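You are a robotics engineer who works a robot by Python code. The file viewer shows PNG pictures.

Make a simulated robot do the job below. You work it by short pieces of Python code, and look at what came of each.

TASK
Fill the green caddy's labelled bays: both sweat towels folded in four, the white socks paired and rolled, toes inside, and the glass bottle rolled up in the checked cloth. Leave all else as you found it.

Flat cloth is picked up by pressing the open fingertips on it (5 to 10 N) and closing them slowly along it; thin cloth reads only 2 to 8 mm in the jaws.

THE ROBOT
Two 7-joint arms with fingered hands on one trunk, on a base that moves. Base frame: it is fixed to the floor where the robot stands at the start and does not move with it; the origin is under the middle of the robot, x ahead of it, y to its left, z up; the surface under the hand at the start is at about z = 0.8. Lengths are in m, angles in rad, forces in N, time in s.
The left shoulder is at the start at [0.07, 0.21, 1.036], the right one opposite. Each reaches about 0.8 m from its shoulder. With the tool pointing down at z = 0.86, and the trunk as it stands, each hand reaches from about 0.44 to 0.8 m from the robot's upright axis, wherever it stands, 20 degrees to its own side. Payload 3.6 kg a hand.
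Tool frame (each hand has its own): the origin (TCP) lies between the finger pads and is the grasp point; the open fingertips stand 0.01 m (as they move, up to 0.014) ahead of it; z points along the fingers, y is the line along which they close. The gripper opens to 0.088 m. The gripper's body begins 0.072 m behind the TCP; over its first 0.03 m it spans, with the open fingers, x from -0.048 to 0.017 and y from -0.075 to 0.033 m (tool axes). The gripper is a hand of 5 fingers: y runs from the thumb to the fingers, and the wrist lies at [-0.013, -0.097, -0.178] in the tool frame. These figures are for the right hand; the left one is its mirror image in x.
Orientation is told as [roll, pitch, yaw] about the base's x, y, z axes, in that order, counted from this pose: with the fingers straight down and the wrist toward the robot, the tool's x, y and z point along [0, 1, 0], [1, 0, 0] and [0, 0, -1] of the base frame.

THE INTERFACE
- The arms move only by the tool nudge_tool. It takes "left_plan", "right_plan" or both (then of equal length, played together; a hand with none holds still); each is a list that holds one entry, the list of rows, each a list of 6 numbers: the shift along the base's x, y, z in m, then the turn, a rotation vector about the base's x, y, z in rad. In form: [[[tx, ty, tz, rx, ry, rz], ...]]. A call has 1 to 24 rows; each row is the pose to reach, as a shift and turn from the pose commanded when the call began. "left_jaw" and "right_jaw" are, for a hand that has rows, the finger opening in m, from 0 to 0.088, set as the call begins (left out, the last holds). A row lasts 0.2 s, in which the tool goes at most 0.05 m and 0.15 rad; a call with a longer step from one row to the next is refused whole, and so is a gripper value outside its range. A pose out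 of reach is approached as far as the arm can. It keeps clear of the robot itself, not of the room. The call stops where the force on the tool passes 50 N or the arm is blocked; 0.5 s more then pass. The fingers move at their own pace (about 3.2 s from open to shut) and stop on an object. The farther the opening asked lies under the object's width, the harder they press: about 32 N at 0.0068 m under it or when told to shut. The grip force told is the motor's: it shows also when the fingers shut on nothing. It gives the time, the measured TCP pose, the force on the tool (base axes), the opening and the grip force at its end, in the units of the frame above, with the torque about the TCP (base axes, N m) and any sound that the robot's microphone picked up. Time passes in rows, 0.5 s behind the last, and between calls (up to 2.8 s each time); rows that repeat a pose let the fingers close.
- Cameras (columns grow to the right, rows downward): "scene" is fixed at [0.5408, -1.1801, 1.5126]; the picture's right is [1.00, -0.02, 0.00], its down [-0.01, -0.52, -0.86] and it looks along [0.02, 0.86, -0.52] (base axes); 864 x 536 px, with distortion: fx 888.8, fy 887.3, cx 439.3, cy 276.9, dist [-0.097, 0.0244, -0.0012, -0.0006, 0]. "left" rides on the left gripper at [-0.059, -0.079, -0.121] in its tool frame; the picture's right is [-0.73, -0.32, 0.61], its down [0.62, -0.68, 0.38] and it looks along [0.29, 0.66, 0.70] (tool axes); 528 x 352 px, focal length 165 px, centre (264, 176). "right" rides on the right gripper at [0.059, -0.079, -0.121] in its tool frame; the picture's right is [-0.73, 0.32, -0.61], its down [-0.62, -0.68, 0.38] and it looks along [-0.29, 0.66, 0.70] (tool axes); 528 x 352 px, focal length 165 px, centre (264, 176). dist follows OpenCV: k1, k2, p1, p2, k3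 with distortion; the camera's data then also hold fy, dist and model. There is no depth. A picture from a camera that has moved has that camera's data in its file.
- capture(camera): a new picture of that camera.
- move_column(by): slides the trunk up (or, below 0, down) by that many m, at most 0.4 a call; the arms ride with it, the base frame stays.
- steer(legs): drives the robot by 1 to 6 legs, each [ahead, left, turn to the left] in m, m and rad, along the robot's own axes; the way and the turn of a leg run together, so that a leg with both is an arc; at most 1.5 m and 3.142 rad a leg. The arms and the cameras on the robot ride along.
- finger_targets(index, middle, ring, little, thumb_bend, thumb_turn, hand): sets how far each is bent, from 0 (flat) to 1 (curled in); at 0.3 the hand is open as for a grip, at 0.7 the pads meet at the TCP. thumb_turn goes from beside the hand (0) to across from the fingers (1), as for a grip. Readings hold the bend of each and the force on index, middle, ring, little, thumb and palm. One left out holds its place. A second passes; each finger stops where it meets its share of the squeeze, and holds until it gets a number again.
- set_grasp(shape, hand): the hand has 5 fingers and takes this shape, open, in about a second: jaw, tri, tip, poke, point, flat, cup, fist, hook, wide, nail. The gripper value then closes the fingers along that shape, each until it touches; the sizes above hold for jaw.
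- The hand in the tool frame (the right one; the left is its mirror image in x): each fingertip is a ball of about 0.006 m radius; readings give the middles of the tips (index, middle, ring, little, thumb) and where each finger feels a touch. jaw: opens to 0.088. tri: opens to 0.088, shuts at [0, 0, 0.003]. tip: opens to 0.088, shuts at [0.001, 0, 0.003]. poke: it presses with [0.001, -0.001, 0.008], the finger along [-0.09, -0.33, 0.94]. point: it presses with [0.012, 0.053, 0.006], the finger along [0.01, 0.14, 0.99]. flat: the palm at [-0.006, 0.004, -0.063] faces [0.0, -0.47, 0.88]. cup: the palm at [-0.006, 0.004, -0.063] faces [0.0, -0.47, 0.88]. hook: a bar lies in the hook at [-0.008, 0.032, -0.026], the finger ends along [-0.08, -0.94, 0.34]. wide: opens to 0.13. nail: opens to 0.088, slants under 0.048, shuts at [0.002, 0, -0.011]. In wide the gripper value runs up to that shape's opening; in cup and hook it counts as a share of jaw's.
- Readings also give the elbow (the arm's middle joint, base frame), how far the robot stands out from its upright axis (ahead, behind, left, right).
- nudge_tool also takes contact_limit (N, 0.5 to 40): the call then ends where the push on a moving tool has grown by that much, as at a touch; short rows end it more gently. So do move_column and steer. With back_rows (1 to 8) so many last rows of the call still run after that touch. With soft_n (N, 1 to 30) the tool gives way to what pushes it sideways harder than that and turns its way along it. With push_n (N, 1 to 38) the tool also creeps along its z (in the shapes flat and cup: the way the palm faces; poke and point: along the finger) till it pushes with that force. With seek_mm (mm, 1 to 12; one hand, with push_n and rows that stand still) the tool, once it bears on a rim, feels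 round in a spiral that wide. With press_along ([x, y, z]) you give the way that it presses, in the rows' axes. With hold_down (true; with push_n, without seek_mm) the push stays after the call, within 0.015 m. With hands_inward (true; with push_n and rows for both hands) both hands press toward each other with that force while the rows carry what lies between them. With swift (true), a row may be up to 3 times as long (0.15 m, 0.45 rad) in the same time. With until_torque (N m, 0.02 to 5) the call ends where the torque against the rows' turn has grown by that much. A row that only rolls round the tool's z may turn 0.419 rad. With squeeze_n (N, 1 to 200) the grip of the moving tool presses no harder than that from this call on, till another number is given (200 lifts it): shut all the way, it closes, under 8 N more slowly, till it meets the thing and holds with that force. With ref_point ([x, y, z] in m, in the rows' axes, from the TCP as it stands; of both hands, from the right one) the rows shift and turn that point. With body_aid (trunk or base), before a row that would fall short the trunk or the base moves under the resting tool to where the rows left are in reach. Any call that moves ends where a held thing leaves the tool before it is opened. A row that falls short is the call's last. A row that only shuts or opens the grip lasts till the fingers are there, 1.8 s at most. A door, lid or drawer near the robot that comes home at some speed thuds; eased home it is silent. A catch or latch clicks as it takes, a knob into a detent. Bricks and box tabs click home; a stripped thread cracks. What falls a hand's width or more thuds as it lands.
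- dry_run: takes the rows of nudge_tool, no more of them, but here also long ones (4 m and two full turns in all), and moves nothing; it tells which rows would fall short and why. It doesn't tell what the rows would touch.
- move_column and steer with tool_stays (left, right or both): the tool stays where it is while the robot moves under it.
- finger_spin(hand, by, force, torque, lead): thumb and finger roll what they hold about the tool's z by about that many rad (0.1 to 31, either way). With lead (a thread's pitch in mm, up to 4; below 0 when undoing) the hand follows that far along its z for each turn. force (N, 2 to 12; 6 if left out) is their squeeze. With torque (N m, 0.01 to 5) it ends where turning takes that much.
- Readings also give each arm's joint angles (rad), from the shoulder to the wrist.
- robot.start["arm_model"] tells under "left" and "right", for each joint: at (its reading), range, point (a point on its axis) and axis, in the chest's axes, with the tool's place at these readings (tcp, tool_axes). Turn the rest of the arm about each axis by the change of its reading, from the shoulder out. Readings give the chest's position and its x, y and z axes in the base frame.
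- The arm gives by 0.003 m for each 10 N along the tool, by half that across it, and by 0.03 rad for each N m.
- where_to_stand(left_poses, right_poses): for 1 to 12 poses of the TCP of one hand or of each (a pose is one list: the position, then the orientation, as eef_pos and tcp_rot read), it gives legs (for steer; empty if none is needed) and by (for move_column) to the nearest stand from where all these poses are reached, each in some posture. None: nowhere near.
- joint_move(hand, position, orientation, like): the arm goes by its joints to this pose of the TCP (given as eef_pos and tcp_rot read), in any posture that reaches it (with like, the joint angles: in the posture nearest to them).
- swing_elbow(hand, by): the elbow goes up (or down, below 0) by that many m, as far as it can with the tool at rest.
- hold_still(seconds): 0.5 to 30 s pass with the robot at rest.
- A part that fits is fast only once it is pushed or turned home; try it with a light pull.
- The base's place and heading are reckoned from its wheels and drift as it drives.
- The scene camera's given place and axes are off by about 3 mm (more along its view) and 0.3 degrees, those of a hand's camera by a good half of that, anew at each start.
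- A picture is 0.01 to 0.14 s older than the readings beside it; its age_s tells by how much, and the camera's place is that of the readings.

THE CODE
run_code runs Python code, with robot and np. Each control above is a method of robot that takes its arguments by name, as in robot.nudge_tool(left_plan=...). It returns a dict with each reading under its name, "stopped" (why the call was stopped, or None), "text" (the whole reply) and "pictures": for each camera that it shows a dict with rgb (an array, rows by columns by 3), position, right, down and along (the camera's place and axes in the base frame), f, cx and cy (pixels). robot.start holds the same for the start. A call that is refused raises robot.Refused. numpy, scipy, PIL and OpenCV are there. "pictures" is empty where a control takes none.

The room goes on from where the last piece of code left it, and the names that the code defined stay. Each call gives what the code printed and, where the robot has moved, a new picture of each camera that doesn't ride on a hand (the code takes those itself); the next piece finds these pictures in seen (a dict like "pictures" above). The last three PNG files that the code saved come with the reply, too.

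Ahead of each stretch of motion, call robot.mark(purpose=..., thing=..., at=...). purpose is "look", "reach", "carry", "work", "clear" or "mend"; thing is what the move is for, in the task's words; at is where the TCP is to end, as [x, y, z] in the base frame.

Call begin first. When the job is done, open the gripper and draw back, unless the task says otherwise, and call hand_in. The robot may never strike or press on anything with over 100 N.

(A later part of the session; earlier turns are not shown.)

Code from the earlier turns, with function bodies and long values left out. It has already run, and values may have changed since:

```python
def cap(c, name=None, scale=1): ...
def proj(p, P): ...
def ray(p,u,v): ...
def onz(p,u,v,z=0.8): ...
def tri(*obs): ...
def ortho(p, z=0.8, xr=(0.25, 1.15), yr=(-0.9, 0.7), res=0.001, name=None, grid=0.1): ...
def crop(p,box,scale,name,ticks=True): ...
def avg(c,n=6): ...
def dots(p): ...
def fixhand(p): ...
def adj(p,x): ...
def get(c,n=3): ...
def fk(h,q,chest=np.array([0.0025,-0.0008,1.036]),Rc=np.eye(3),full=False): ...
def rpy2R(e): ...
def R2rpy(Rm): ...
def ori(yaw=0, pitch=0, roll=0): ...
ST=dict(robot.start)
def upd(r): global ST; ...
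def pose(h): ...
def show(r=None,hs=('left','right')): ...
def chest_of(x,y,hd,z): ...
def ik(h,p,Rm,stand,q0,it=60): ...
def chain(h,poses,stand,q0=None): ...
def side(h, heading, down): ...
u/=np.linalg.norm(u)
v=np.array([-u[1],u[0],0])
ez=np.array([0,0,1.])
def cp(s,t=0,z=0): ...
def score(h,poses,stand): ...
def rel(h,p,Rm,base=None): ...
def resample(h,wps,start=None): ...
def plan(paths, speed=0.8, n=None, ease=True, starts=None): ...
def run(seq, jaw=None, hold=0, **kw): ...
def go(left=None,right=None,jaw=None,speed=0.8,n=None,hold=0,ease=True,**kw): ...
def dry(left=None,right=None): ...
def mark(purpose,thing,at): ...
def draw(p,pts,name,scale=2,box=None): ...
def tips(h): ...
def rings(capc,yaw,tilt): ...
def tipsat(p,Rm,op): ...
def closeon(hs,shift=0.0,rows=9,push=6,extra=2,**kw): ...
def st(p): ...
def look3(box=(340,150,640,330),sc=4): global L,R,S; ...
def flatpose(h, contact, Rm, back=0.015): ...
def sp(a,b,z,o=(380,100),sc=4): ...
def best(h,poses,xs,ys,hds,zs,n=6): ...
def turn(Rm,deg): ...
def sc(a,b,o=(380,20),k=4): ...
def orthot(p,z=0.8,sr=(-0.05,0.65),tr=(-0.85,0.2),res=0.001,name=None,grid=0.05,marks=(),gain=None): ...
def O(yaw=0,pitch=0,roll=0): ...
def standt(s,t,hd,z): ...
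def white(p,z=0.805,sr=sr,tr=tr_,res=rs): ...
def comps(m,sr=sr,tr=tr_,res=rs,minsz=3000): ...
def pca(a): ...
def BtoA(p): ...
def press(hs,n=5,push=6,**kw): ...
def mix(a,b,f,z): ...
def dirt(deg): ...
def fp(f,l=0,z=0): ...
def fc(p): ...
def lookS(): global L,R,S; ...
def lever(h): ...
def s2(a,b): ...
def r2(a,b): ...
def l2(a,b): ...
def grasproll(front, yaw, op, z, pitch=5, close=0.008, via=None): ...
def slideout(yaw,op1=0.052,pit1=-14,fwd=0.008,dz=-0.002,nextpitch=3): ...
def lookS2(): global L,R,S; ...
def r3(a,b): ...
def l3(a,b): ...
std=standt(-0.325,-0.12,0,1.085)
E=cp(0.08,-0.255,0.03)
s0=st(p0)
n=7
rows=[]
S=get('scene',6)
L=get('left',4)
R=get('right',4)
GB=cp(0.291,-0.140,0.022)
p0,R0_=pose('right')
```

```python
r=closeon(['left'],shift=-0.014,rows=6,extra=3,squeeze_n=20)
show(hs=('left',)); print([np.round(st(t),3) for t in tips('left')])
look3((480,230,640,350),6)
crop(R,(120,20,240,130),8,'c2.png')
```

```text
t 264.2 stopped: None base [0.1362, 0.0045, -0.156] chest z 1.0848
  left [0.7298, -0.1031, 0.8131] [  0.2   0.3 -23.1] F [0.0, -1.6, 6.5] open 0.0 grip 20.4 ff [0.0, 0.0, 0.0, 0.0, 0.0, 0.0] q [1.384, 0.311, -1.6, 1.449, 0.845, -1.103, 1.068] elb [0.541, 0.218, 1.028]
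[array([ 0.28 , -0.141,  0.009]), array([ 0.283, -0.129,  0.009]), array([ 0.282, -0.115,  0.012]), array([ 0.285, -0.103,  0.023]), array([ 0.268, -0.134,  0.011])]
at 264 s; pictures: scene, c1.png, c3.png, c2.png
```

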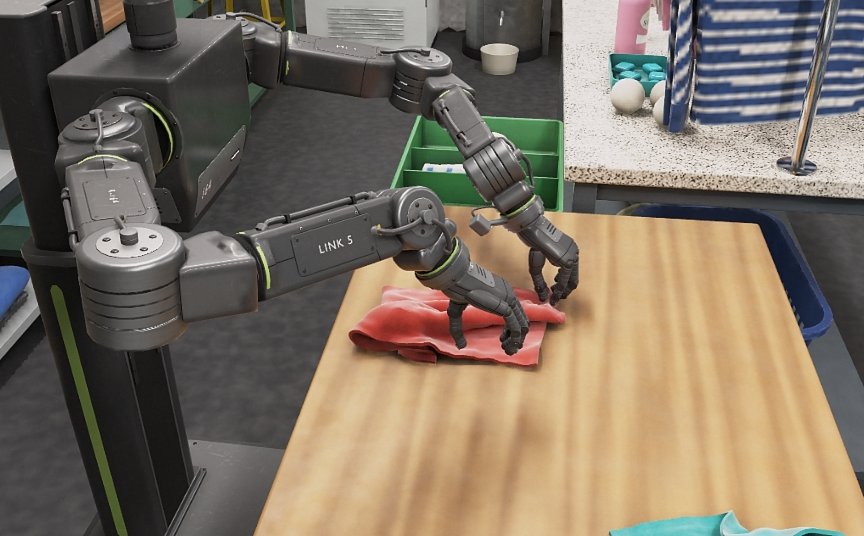

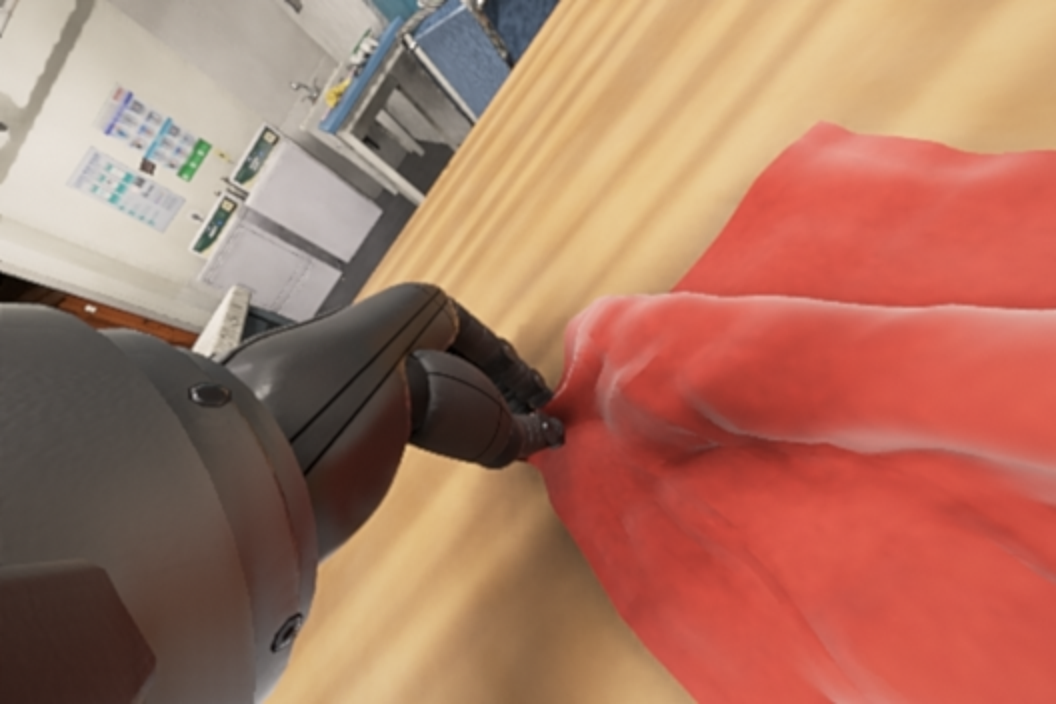

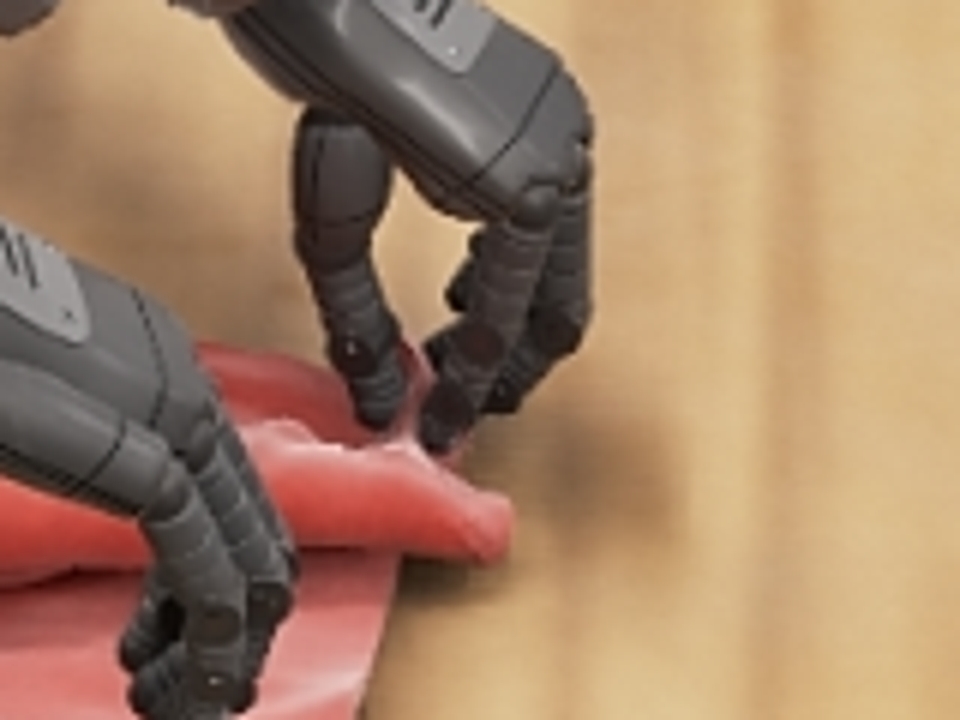

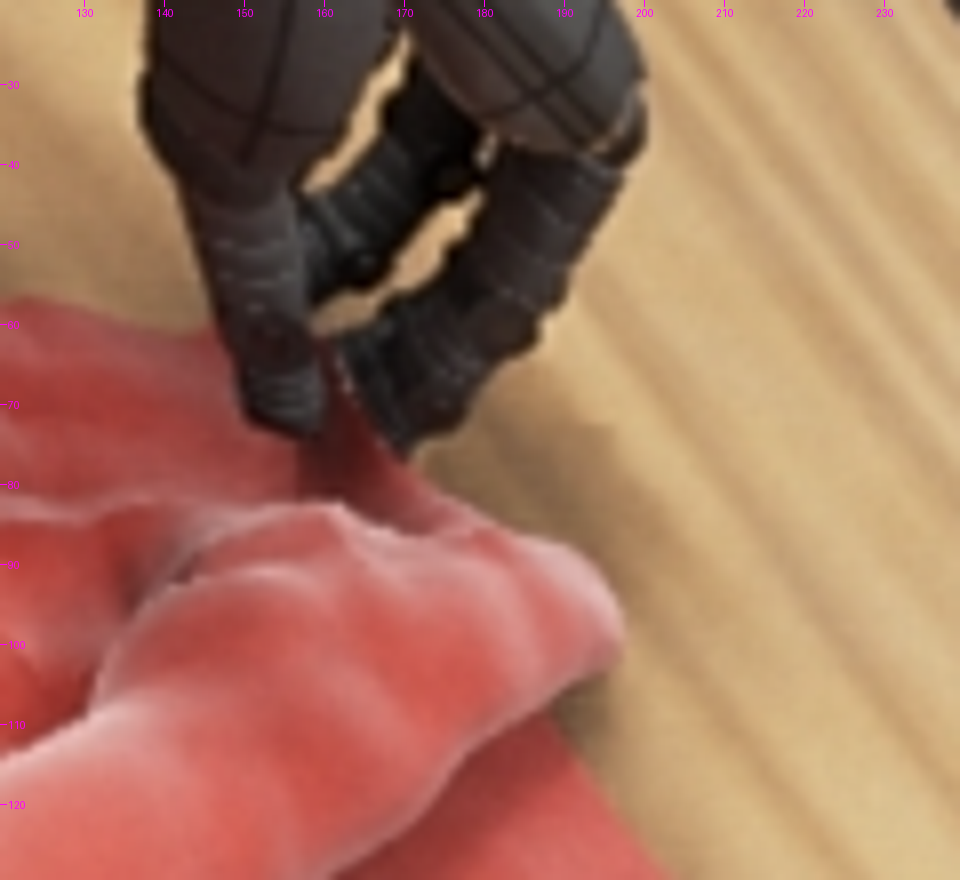

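```python
mark('work','red sweat towel',cp(0.27,-0.065,0.05))
pl,Rl_=pose('left')
r=go(left=[(pl+ez*0.022,Rl_),(cp(0.27,-0.065,0.05),O(-12))],right=[(cp(0.215,-0.33,0.08),O(10)),(cp(0.23,-0.29,0.06),O(4))],speed=0.5)
show(hs=('left','right'))
look3((380,220,640,400),4)
orthot(R,0.806,(0.05,0.4),(-0.38,-0.03),0.0005,'c2.png',0.05)
orthot(L,0.806,(0.05,0.4),(-0.38,-0.03),0.0005,'c1.png',0.05)
```

```text
t 266.4 stopped: None base [0.1362, 0.0045, -0.156] chest z 1.0843
  left [0.7343, -0.031, 0.8478] [ -0.1   0.  -21. ] F [0.0, -1.0, -0.3] open 0.0 grip 19.8 ff [0.0, 0.1, 0.0, 0.0, 0.0, 0.1] q [1.435, 0.536, -1.566, 1.646, 0.901, -1.14, 1.044] elb [0.532, 0.286, 1.047]
  right [0.6605, -0.2468, 0.8603] [-0.2  0.2 -5. ] F [-0.4, -0.5, 0.8] open 0.0403 grip 0.0 ff [0.0, 0.0, 0.0, 0.0, 0.1, 0.0] q [1.55, 0.852, -1.686, 1.916, 0.92, -1.141, 1.162] elb [0.36, -0.46, 1.076]
at 266 s; pictures: scene, c3.png, c2.png, c1.png
```

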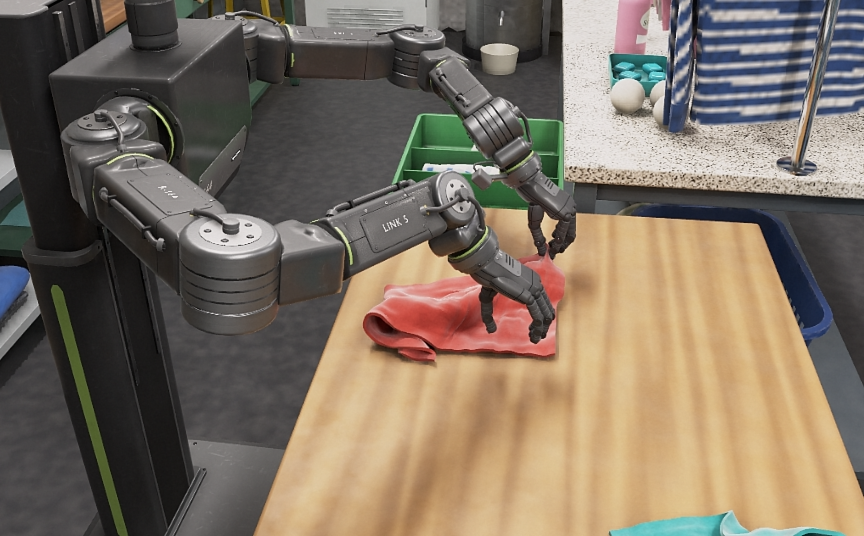

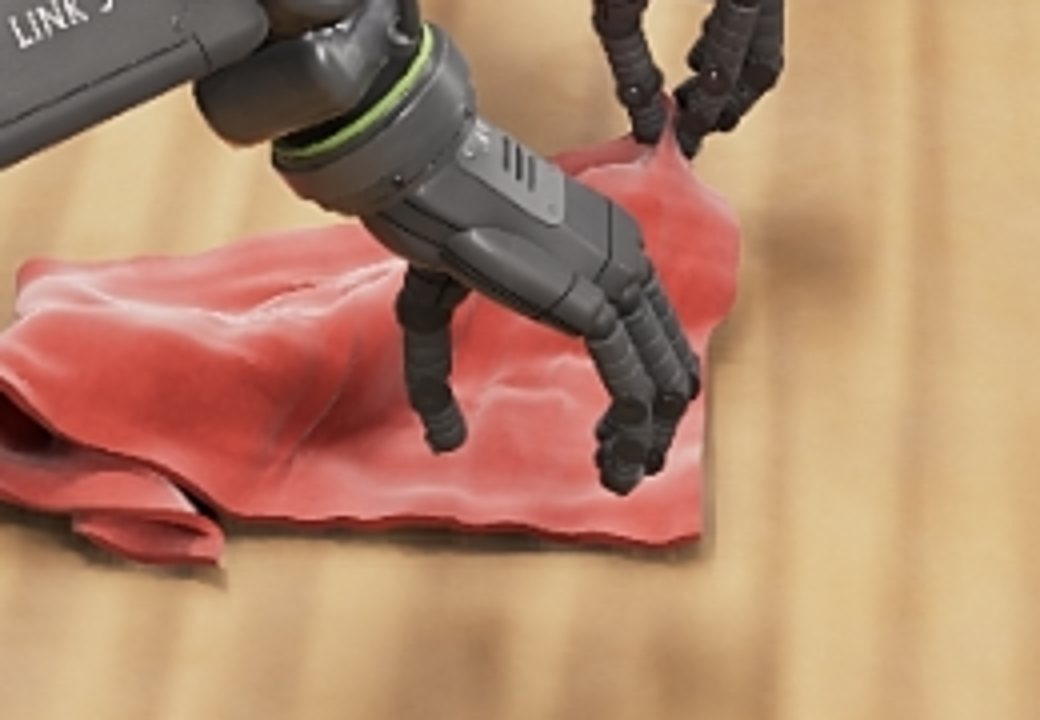

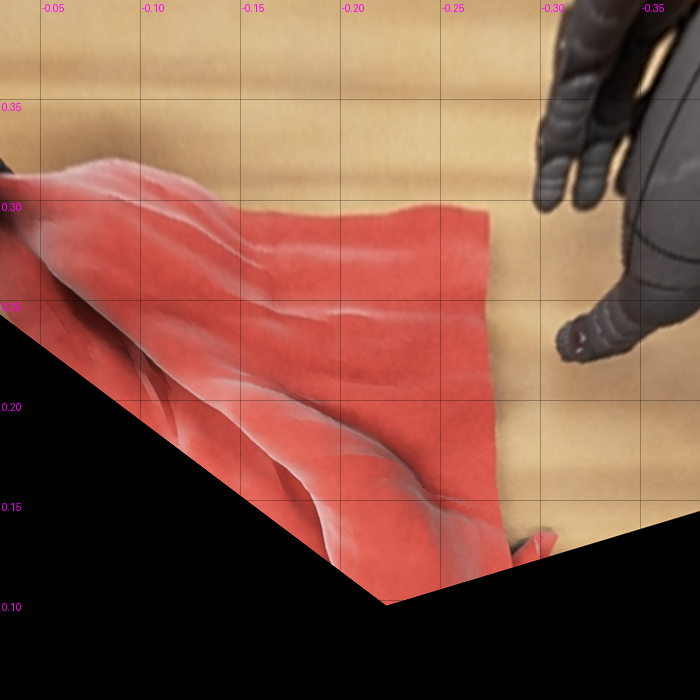

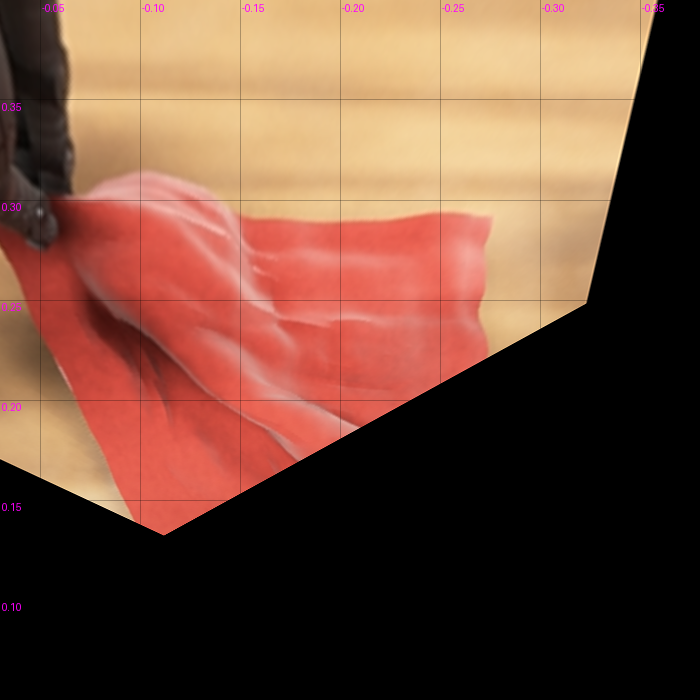

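```python
GA=cp(0.259,-0.254,0.018)
mark('reach','red sweat towel',GA)
r=go(right=[(cp(0.256,-0.259,0.038),O(7)),(GA,O(7))],speed=0.5)
r=press(['right'],5,6)
show(hs=('right',)); print(lever('right'))
print([np.round(st(t),3) for t in tips('right')])
look3((460,250,640,390),5)
```

```text
t 269.4 stopped: None base [0.1362, 0.0045, -0.156] chest z 1.0842
  right [0.6941, -0.2175, 0.8124] [-0.1 -0.4 -2.2] F [0.1, 0.0, 5.2] open 0.0405 grip 0.0 ff [0.1, 0.1, 0.0, 0.0, 0.0, 0.0] q [1.468, 0.703, -1.728, 1.738, 0.845, -1.03, 1.164] elb [0.392, -0.429, 1.054]
-0.0156
[array([ 0.284, -0.247,  0.01 ]), array([ 0.285, -0.26 ,  0.01 ]), array([ 0.289, -0.275,  0.012]), array([ 0.291, -0.286,  0.022]), array([ 0.232, -0.259,  0.01 ])]
at 269 s; pictures: scene, c1.png, c2.png, c3.png
```

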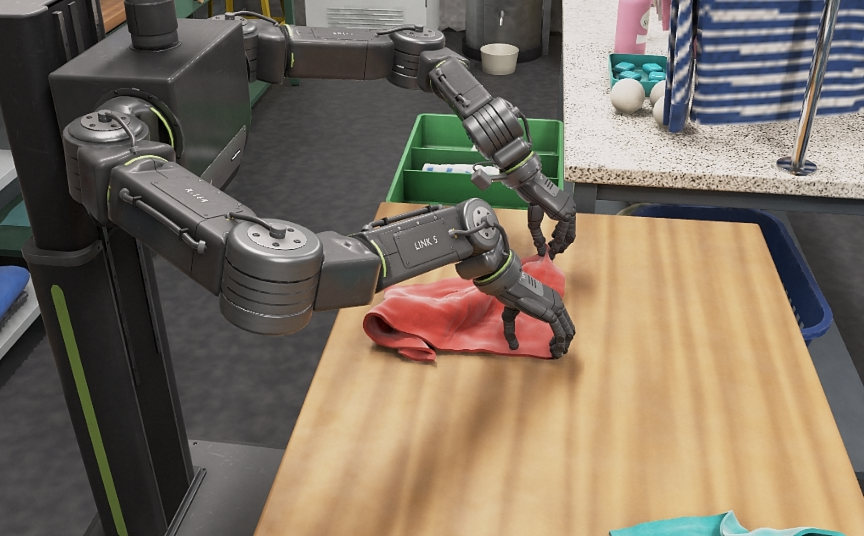

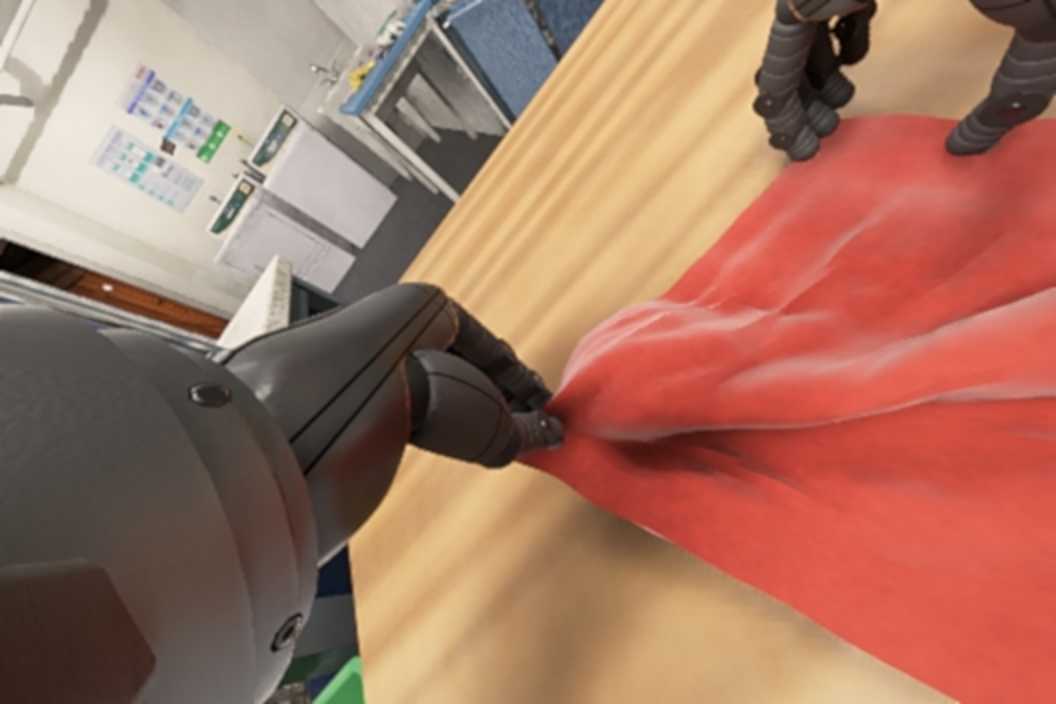

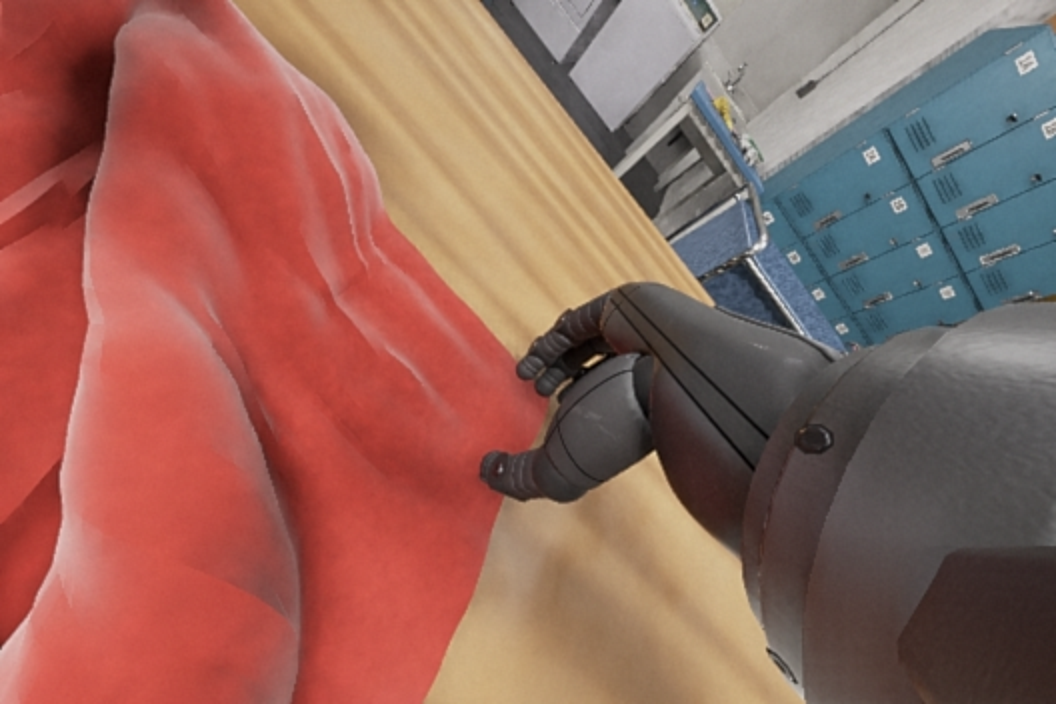

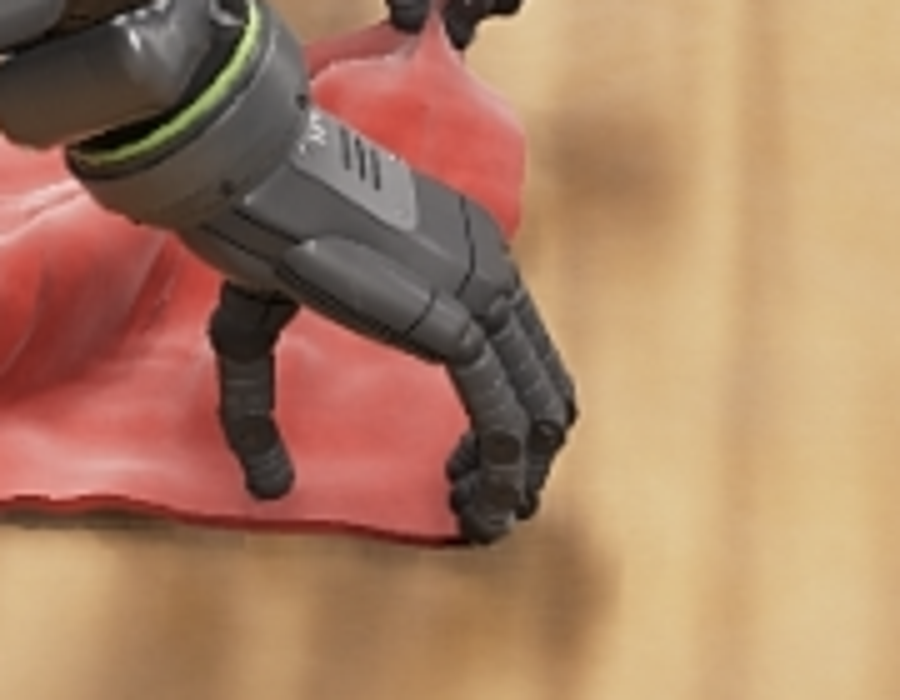

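```python
p,Rm=pose('right'); d=dirt(7)
Rt=O(7,-1.5)
rows=[(p-d*0.014*min(1,(i+1)/6),Rt) for i in range(9)]
r=run({'right':rows},{'right':0.0},push_n=6,squeeze_n=20)
show(hs=('right',)); print([np.round(st(t),3) for t in tips('right')])
look3((460,250,640,390),5)
crop(L,(340,10,500,110),6,'c1.png')
for s_,z_,pt in ((0.22,0.15,5),(0.21,0.3,20),(0.2,0.46,35),(0.24,0.46,35),(0.28,0.46,35),(0.28,0.46,45),(0.32,0.44,45),(0.3,0.4,30)):
    print(s_,z_,pt,score('left',[(cp(s_,-0.04,z_),O(-10,pt))],std),score('right',[(cp(s_,-0.24,z_),O(10,pt))],std))
```

```text
t 271.8 stopped: None base [0.1362, 0.0045, -0.156] chest z 1.0841
  right [0.6806, -0.2172, 0.8133] [-0.1  1.4 -2.2] F [0.2, -1.5, 5.9] open 0.0 grip 20.2 ff [0.0, 0.0, 0.0, 0.1, 0.0, 0.0] q [1.471, 0.723, -1.723, 1.778, 0.873, -1.059, 1.161] elb [0.388, -0.434, 1.055]
[array([ 0.248, -0.25 ,  0.009]), array([ 0.25 , -0.265,  0.011]), array([ 0.247, -0.28 ,  0.013]), array([ 0.25 , -0.293,  0.023]), array([ 0.236, -0.258,  0.009])]
0.22 0.15 5 [0.2728] [0.2773]
0.21 0.3 20 [0.2386] [0.2408]
0.2 0.46 35 [0.2092] [0.2141]
0.24 0.46 35 [0.2531] [0.2617]
0.28 0.46 35 [0.2963] [0.3078]
0.28 0.46 45 [0.3126] [0.3424]
0.32 0.44 45 [0.3698] [0.4053]
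0.3 0.4 30 [0.3171] [0.3299]
at 272 s; pictures: scene, c2.png, c3.png, c1.png
```

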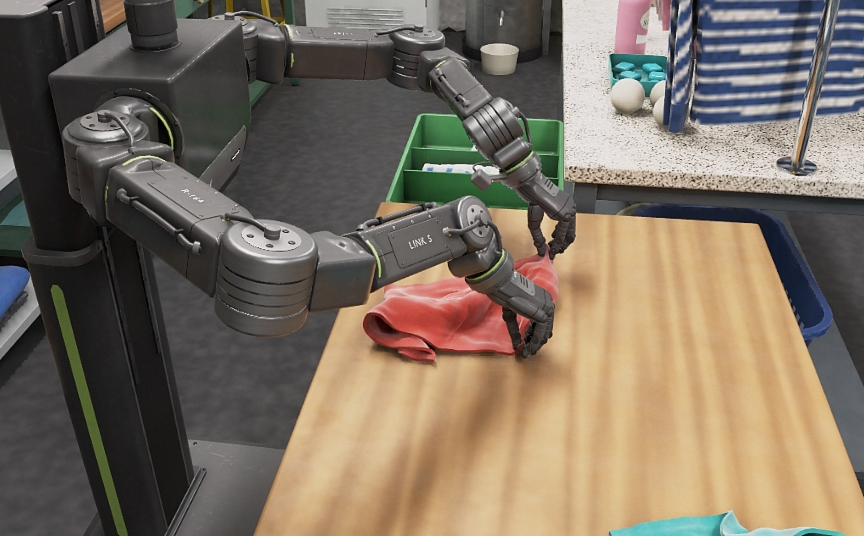

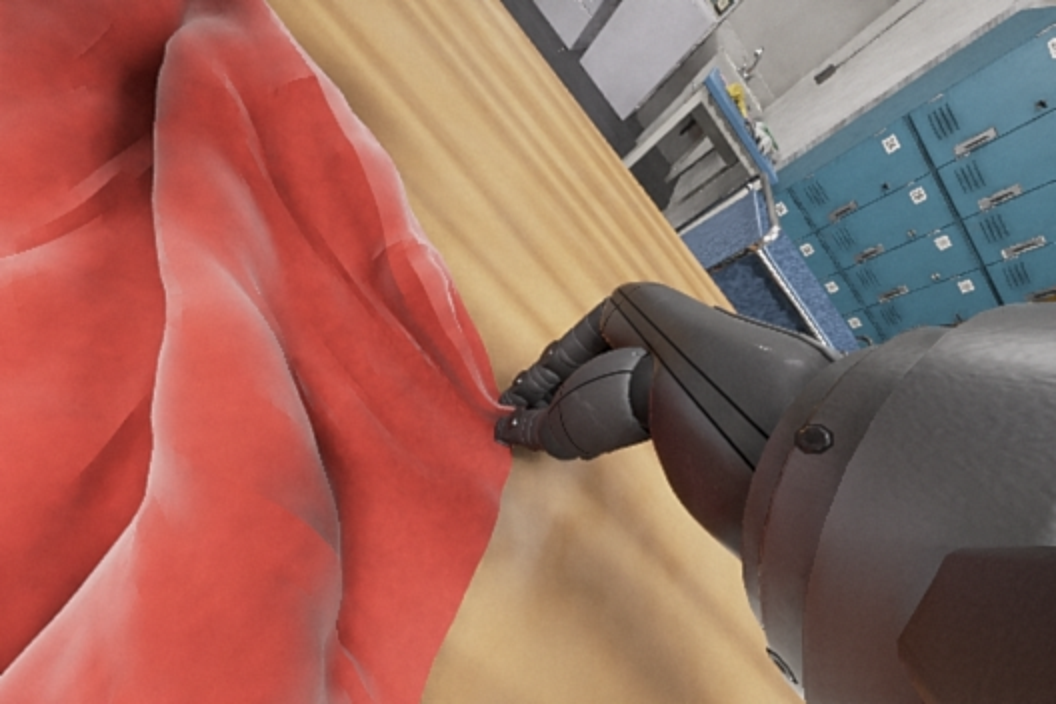

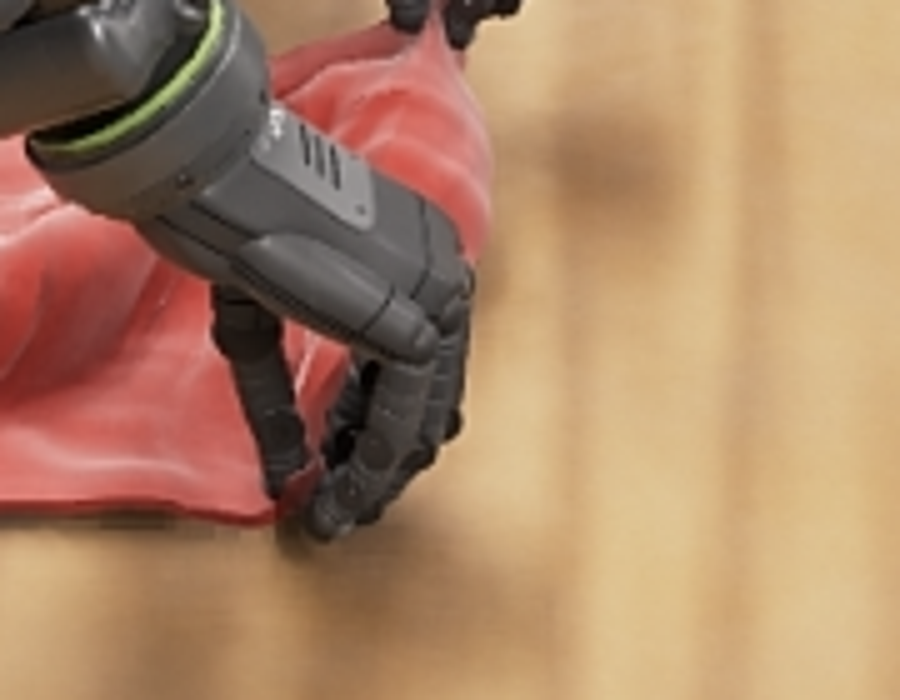

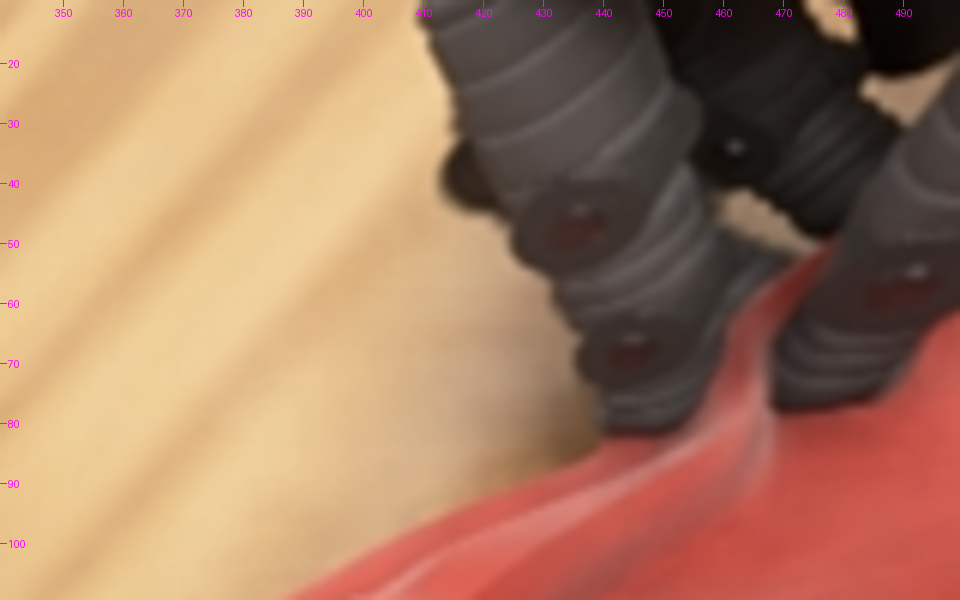

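```python
mark('work','red sweat towel',cp(0.31,-0.14,0.45))
def two(s_,z_,pt,tc=-0.14,w=0.195,yw=9): return (cp(s_,tc+w/2,z_),O(-yw,pt)),(cp(s_,tc-w/2,z_),O(yw,pt))
wl=[(cp(0.266,-0.06,0.075),O(-11,2))]; wr=[(cp(0.25,-0.252,0.06),O(8,2))]
for a in ((0.26,0.2,12,-0.15),(0.285,0.34,26,-0.143),(0.31,0.45,38,-0.14)):
    l_,r_=two(*a); wl.append(l_); wr.append(r_)
dry(left=wl,right=wr)
r=go(left=wl,right=wr,speed=0.7)
show(hs=('left','right'))
look3((380,0,700,340),3)
```

```text
every row is in reach
t 275.8 stopped: None base [0.1362, 0.0045, -0.156] chest z 1.0846
  left [0.7784, -0.0154, 1.2503] [  0.1 -37.8 -18.1] F [-0.8, -0.5, -0.5] open 0.0 grip 19.4 ff [0.0, 0.1, 0.0, 0.0, 0.1, 0.0] q [2.068, 0.574, -1.456, 1.578, 0.953, -1.126, 1.005] elb [0.497, 0.303, 1.218]
  right [0.7477, -0.2079, 1.2481] [  0.  -37.7   0.3] F [0.3, 1.2, -1.1] open 0.0 grip 20.1 ff [0.0, 0.0, 0.1, 0.0, 0.1, 0.0] q [2.014, 0.648, -1.386, 1.606, 0.96, -1.124, 0.93] elb [0.378, -0.412, 1.202]
at 277 s; pictures: scene, c1.png, c2.png, c3.png
```

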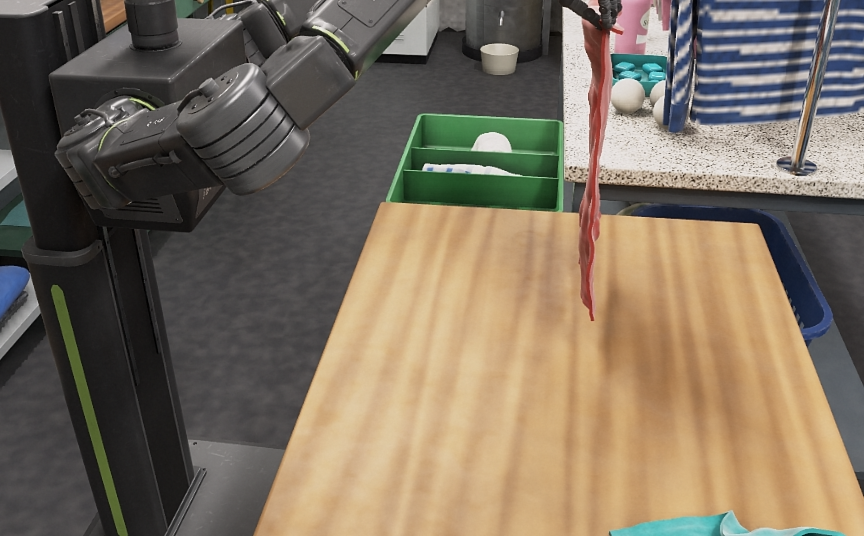

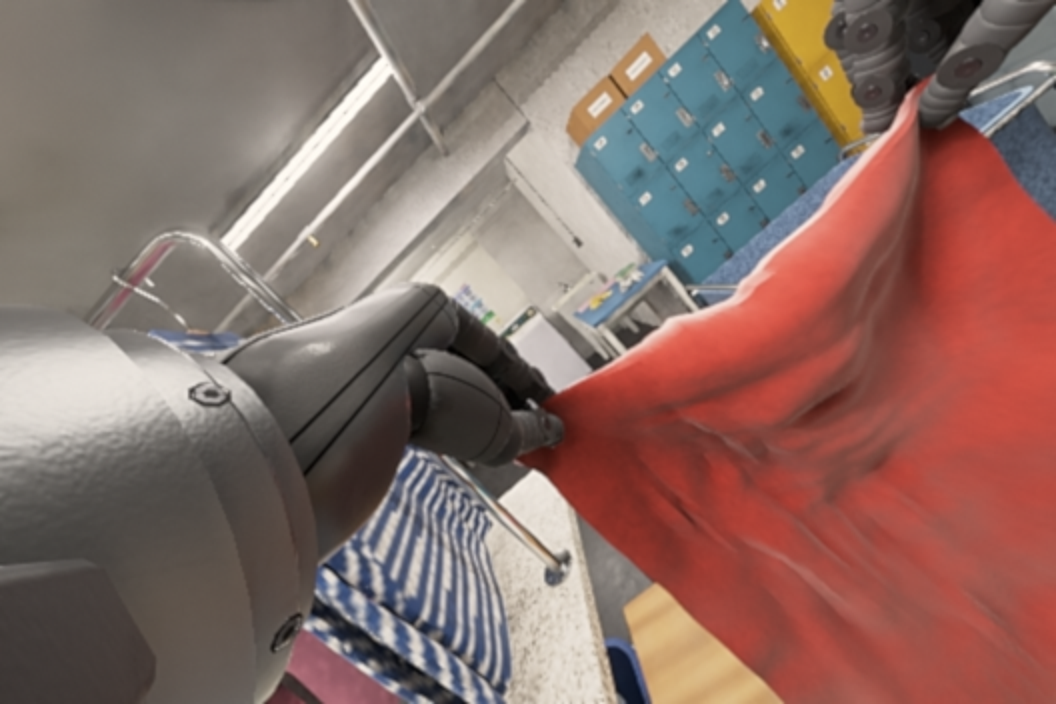

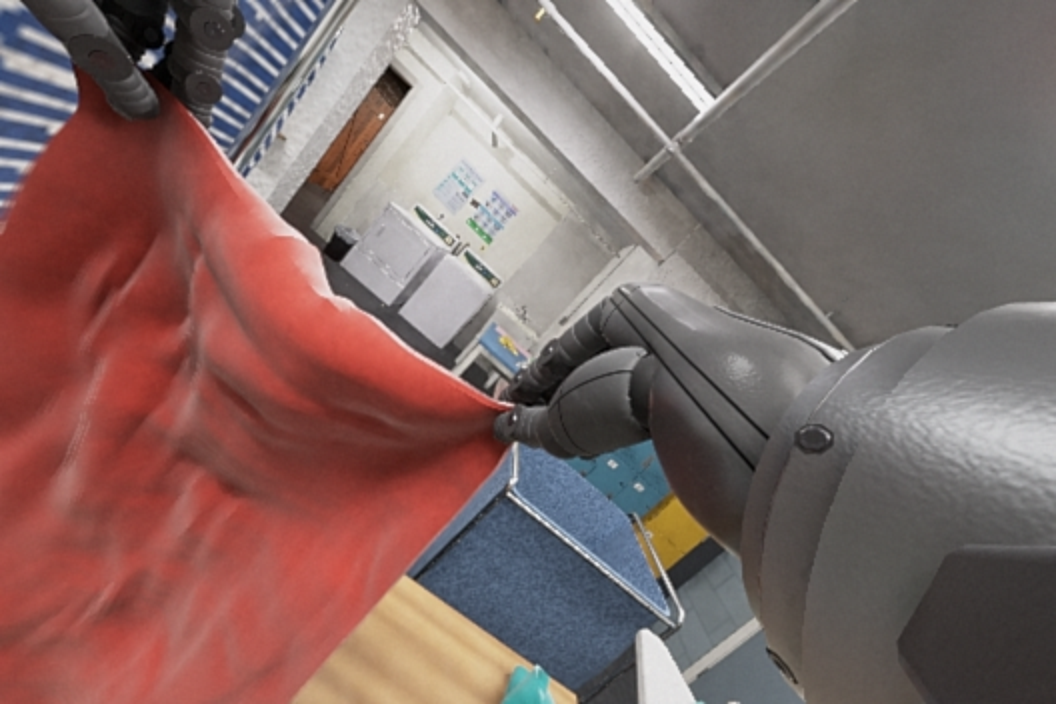

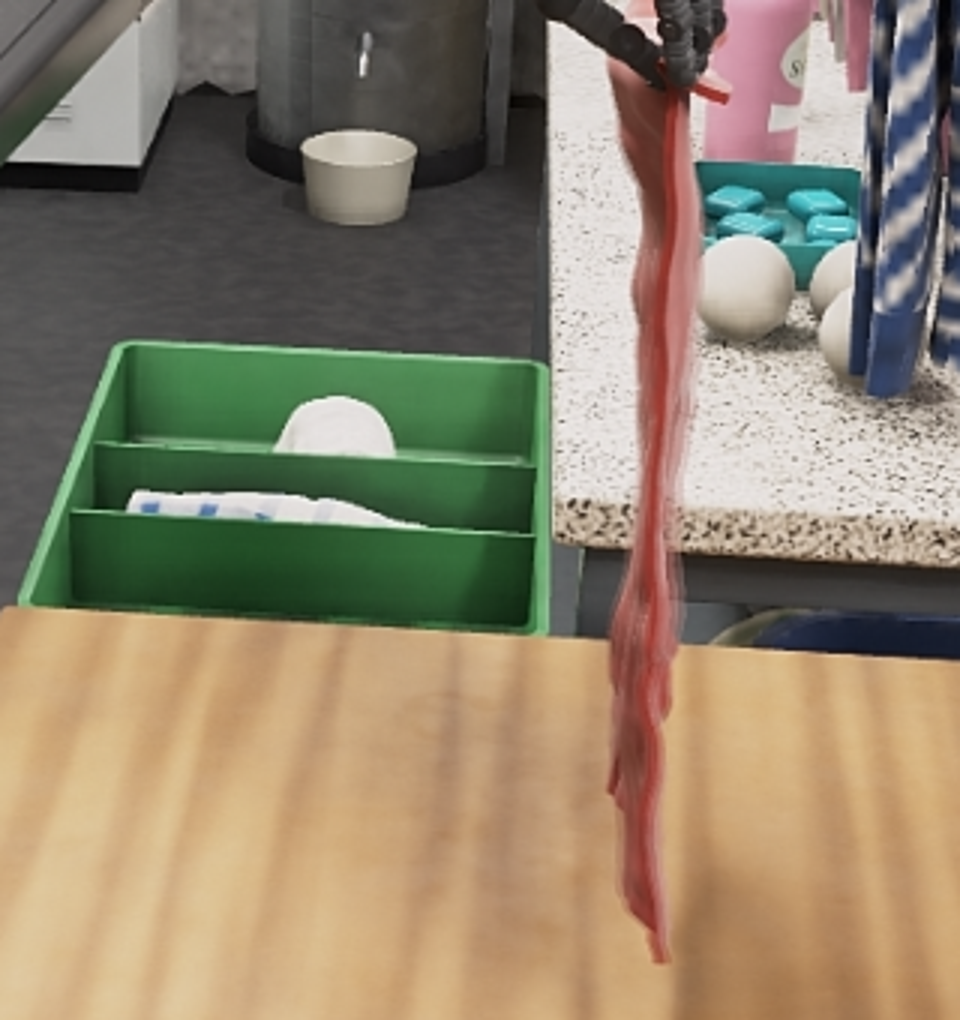

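```python
def ont(p,uu,vv,t_):
    d=ray(p,uu,vv); 
    if isinstance(d,tuple): o,d=d
    else: o=np.array(p['position'])
    k=(t_-st(o)[1])/(d@v); return st(o+k*d)
def ons(p,uu,vv,s_):
    d=ray(p,uu,vv); 
    if isinstance(d,tuple): o,d=d
    else: o=np.array(p['position'])
    k=(s_-st(o)[0])/(d@u); return st(o+k*d)
S=get('scene',1)
crop(S,(550,200,640,340),7,'o1.png')
for t_ in (-0.25,-0.26,-0.27): print(np.round(ont(S,593,321,t_),3))
print(np.round(ont(S,584,264,-0.02),3))
for h in ('left','right'): print(h,st(pose(h)[0]).round(4),[np.round(st(t),3) for t in tips(h)], ST[h+'_ft_force'])
print('right edge from R', [np.round(ons(R,uu,vv,0.312),3) for uu,vv in ((256,226),(230,258),(202,288),(150,347))])
print('left edge from L', [np.round(ons(L,uu,vv,0.312),3) for uu,vv in ((262,231),(300,271),(329,292),(388,350))])
print('top edge from L', [np.round(ons(L,uu,vv,0.325),3) for uu,vv in ((278,197),(335,160),(370,143),(420,90),(445,60))])
print('top edge from R', [np.round(ons(R,uu,vv,0.325),3) for uu,vv in ((245,197),(200,170),(165,147),(160,125),(120,88),(100,60))])
```

```text
[ 0.336 -0.25   0.049]
[ 0.336 -0.26   0.056]
[ 0.335 -0.27   0.063]
[ 0.33 -0.02  0.  ]
left [ 0.3108 -0.0424  0.4503] [array([ 0.318, -0.047,  0.449]), array([ 0.318, -0.035,  0.451]), array([ 0.315, -0.02 ,  0.449]), array([ 0.31 , -0.007,  0.458]), array([ 0.306, -0.042,  0.443])] [-0.8, -0.5, -0.5]
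right [ 0.3105 -0.2374  0.4481] [array([ 0.316, -0.23 ,  0.448]), array([ 0.317, -0.242,  0.448]), array([ 0.313, -0.26 ,  0.448]), array([ 0.31 , -0.274,  0.456]), array([ 0.306, -0.237,  0.442])] [0.3, 1.2, -1.1]
right edge from R [array([ 0.312, -0.25 ,  0.432]), array([ 0.312, -0.254,  0.389]), array([ 0.312, -0.255,  0.342]), array([ 0.312, -0.262,  0.24 ])]
left edge from L [array([ 0.312, -0.02 ,  0.436]), array([ 0.312, -0.019,  0.377]), array([ 0.312, -0.024,  0.337]), array([ 0.312, -0.025,  0.23 ])]
top edge from L [array([ 0.325, -0.052,  0.447]), array([ 0.325, -0.117,  0.438]), array([ 0.325, -0.151,  0.428]), array([ 0.325, -0.21 ,  0.436]), array([ 0.325, -0.238,  0.442])]
top edge from R [array([ 0.325, -0.225,  0.443]), array([ 0.325, -0.174,  0.434]), array([ 0.325, -0.136,  0.429]), array([ 0.325, -0.121,  0.442]), array([ 0.325, -0.077,  0.444]), array([ 0.325, -0.052,  0.451])]
at 279 s; pictures: o1.png
```

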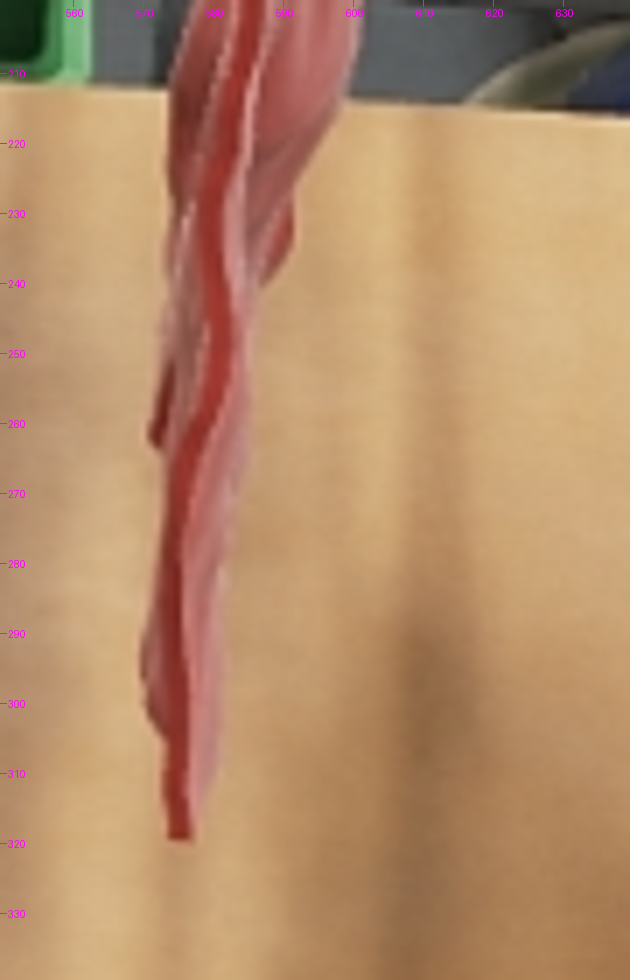

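```python
tc=-0.125
wl=[];wr=[]
for a in ((0.322,0.425,36,-0.135),(0.30,0.39,33,-0.128),(0.255,0.35,28,tc),(0.17,0.263,15,tc),(0.085,0.172,3,tc)):
    l_,r_=two(*a,w=0.197,yw=9 if a[1]>0.3 else 13); wl.append(l_); wr.append(r_)
print(score('left',wl,std),score('right',wr,std))
dry(left=wl,right=wr)
```

```text
[0.3439 0.3183 0.2687 0.2324 0.0669] [0.3587 0.3263 0.2723 0.2318 0.0539]
every row is in reach
at 281 s; pictures: scene
```

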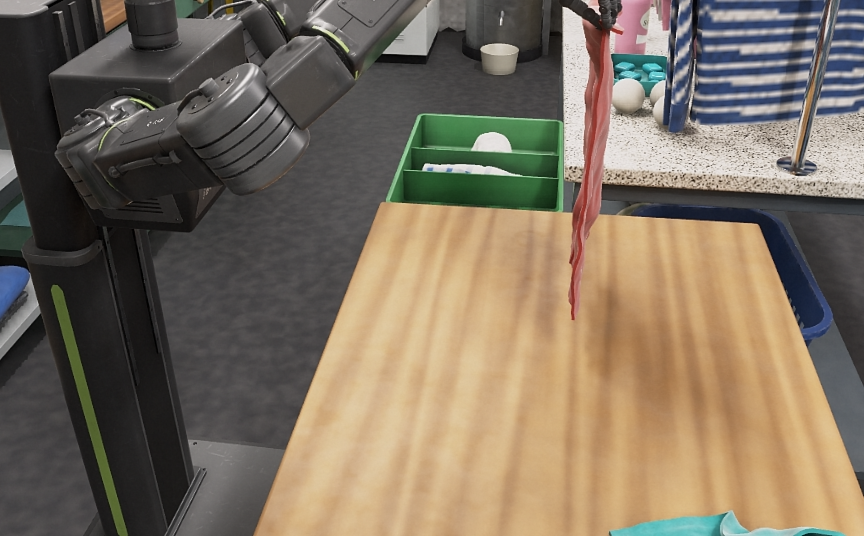

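```python
wl=[];wr=[]
for a,yw in (((0.335,0.425,36,-0.135),9),((0.31,0.39,33,-0.128),10),((0.255,0.35,27,tc),11),((0.168,0.263,13,tc),14),((0.088,0.178,-2,tc),17)):
    l_,r_=two(*a,w=0.197,yw=yw); wl.append(l_); wr.append(r_)
print(score('left',wl,std),score('right',wr,std))
mark('work','red sweat towel',cp(0.088,tc,0.178))
r=go(left=wl,right=wr,speed=0.55)
show(hs=('left','right'))
look3((380,160,640,400),4)
orthot(S,0.805,(0.0,0.4),(-0.32,0.08),0.0005,'c2.png',0.05)
```

```text
[0.3602 0.3408 0.2873 0.2383 0.1483] [0.3754 0.3493 0.291  0.237  0.1364]
t 284.4 stopped: None base [0.1362, 0.0045, -0.156] chest z 1.0848
  left [0.5607, 0.0353, 0.978] [  0.3   1.6 -25.8] F [0.0, -0.8, 0.5] open 0.0 grip 20.1 ff [0.1, 0.0, 0.1, 0.1, 0.0, 0.0] q [2.14, 0.838, -1.876, 2.379, 1.316, -1.197, 1.326] elb [0.464, 0.376, 1.199]
  right [0.5296, -0.1594, 0.9776] [0.2 1.9 8. ] F [0.0, 0.0, 0.5] open 0.0 grip 20.1 ff [0.0, 0.0, 0.0, 0.1, 0.0, 0.0] q [2.129, 0.845, -1.866, 2.375, 1.321, -1.196, 1.314] elb [0.332, -0.455, 1.197]
at 285 s; pictures: scene, c1.png, c3.png, c2.png
```

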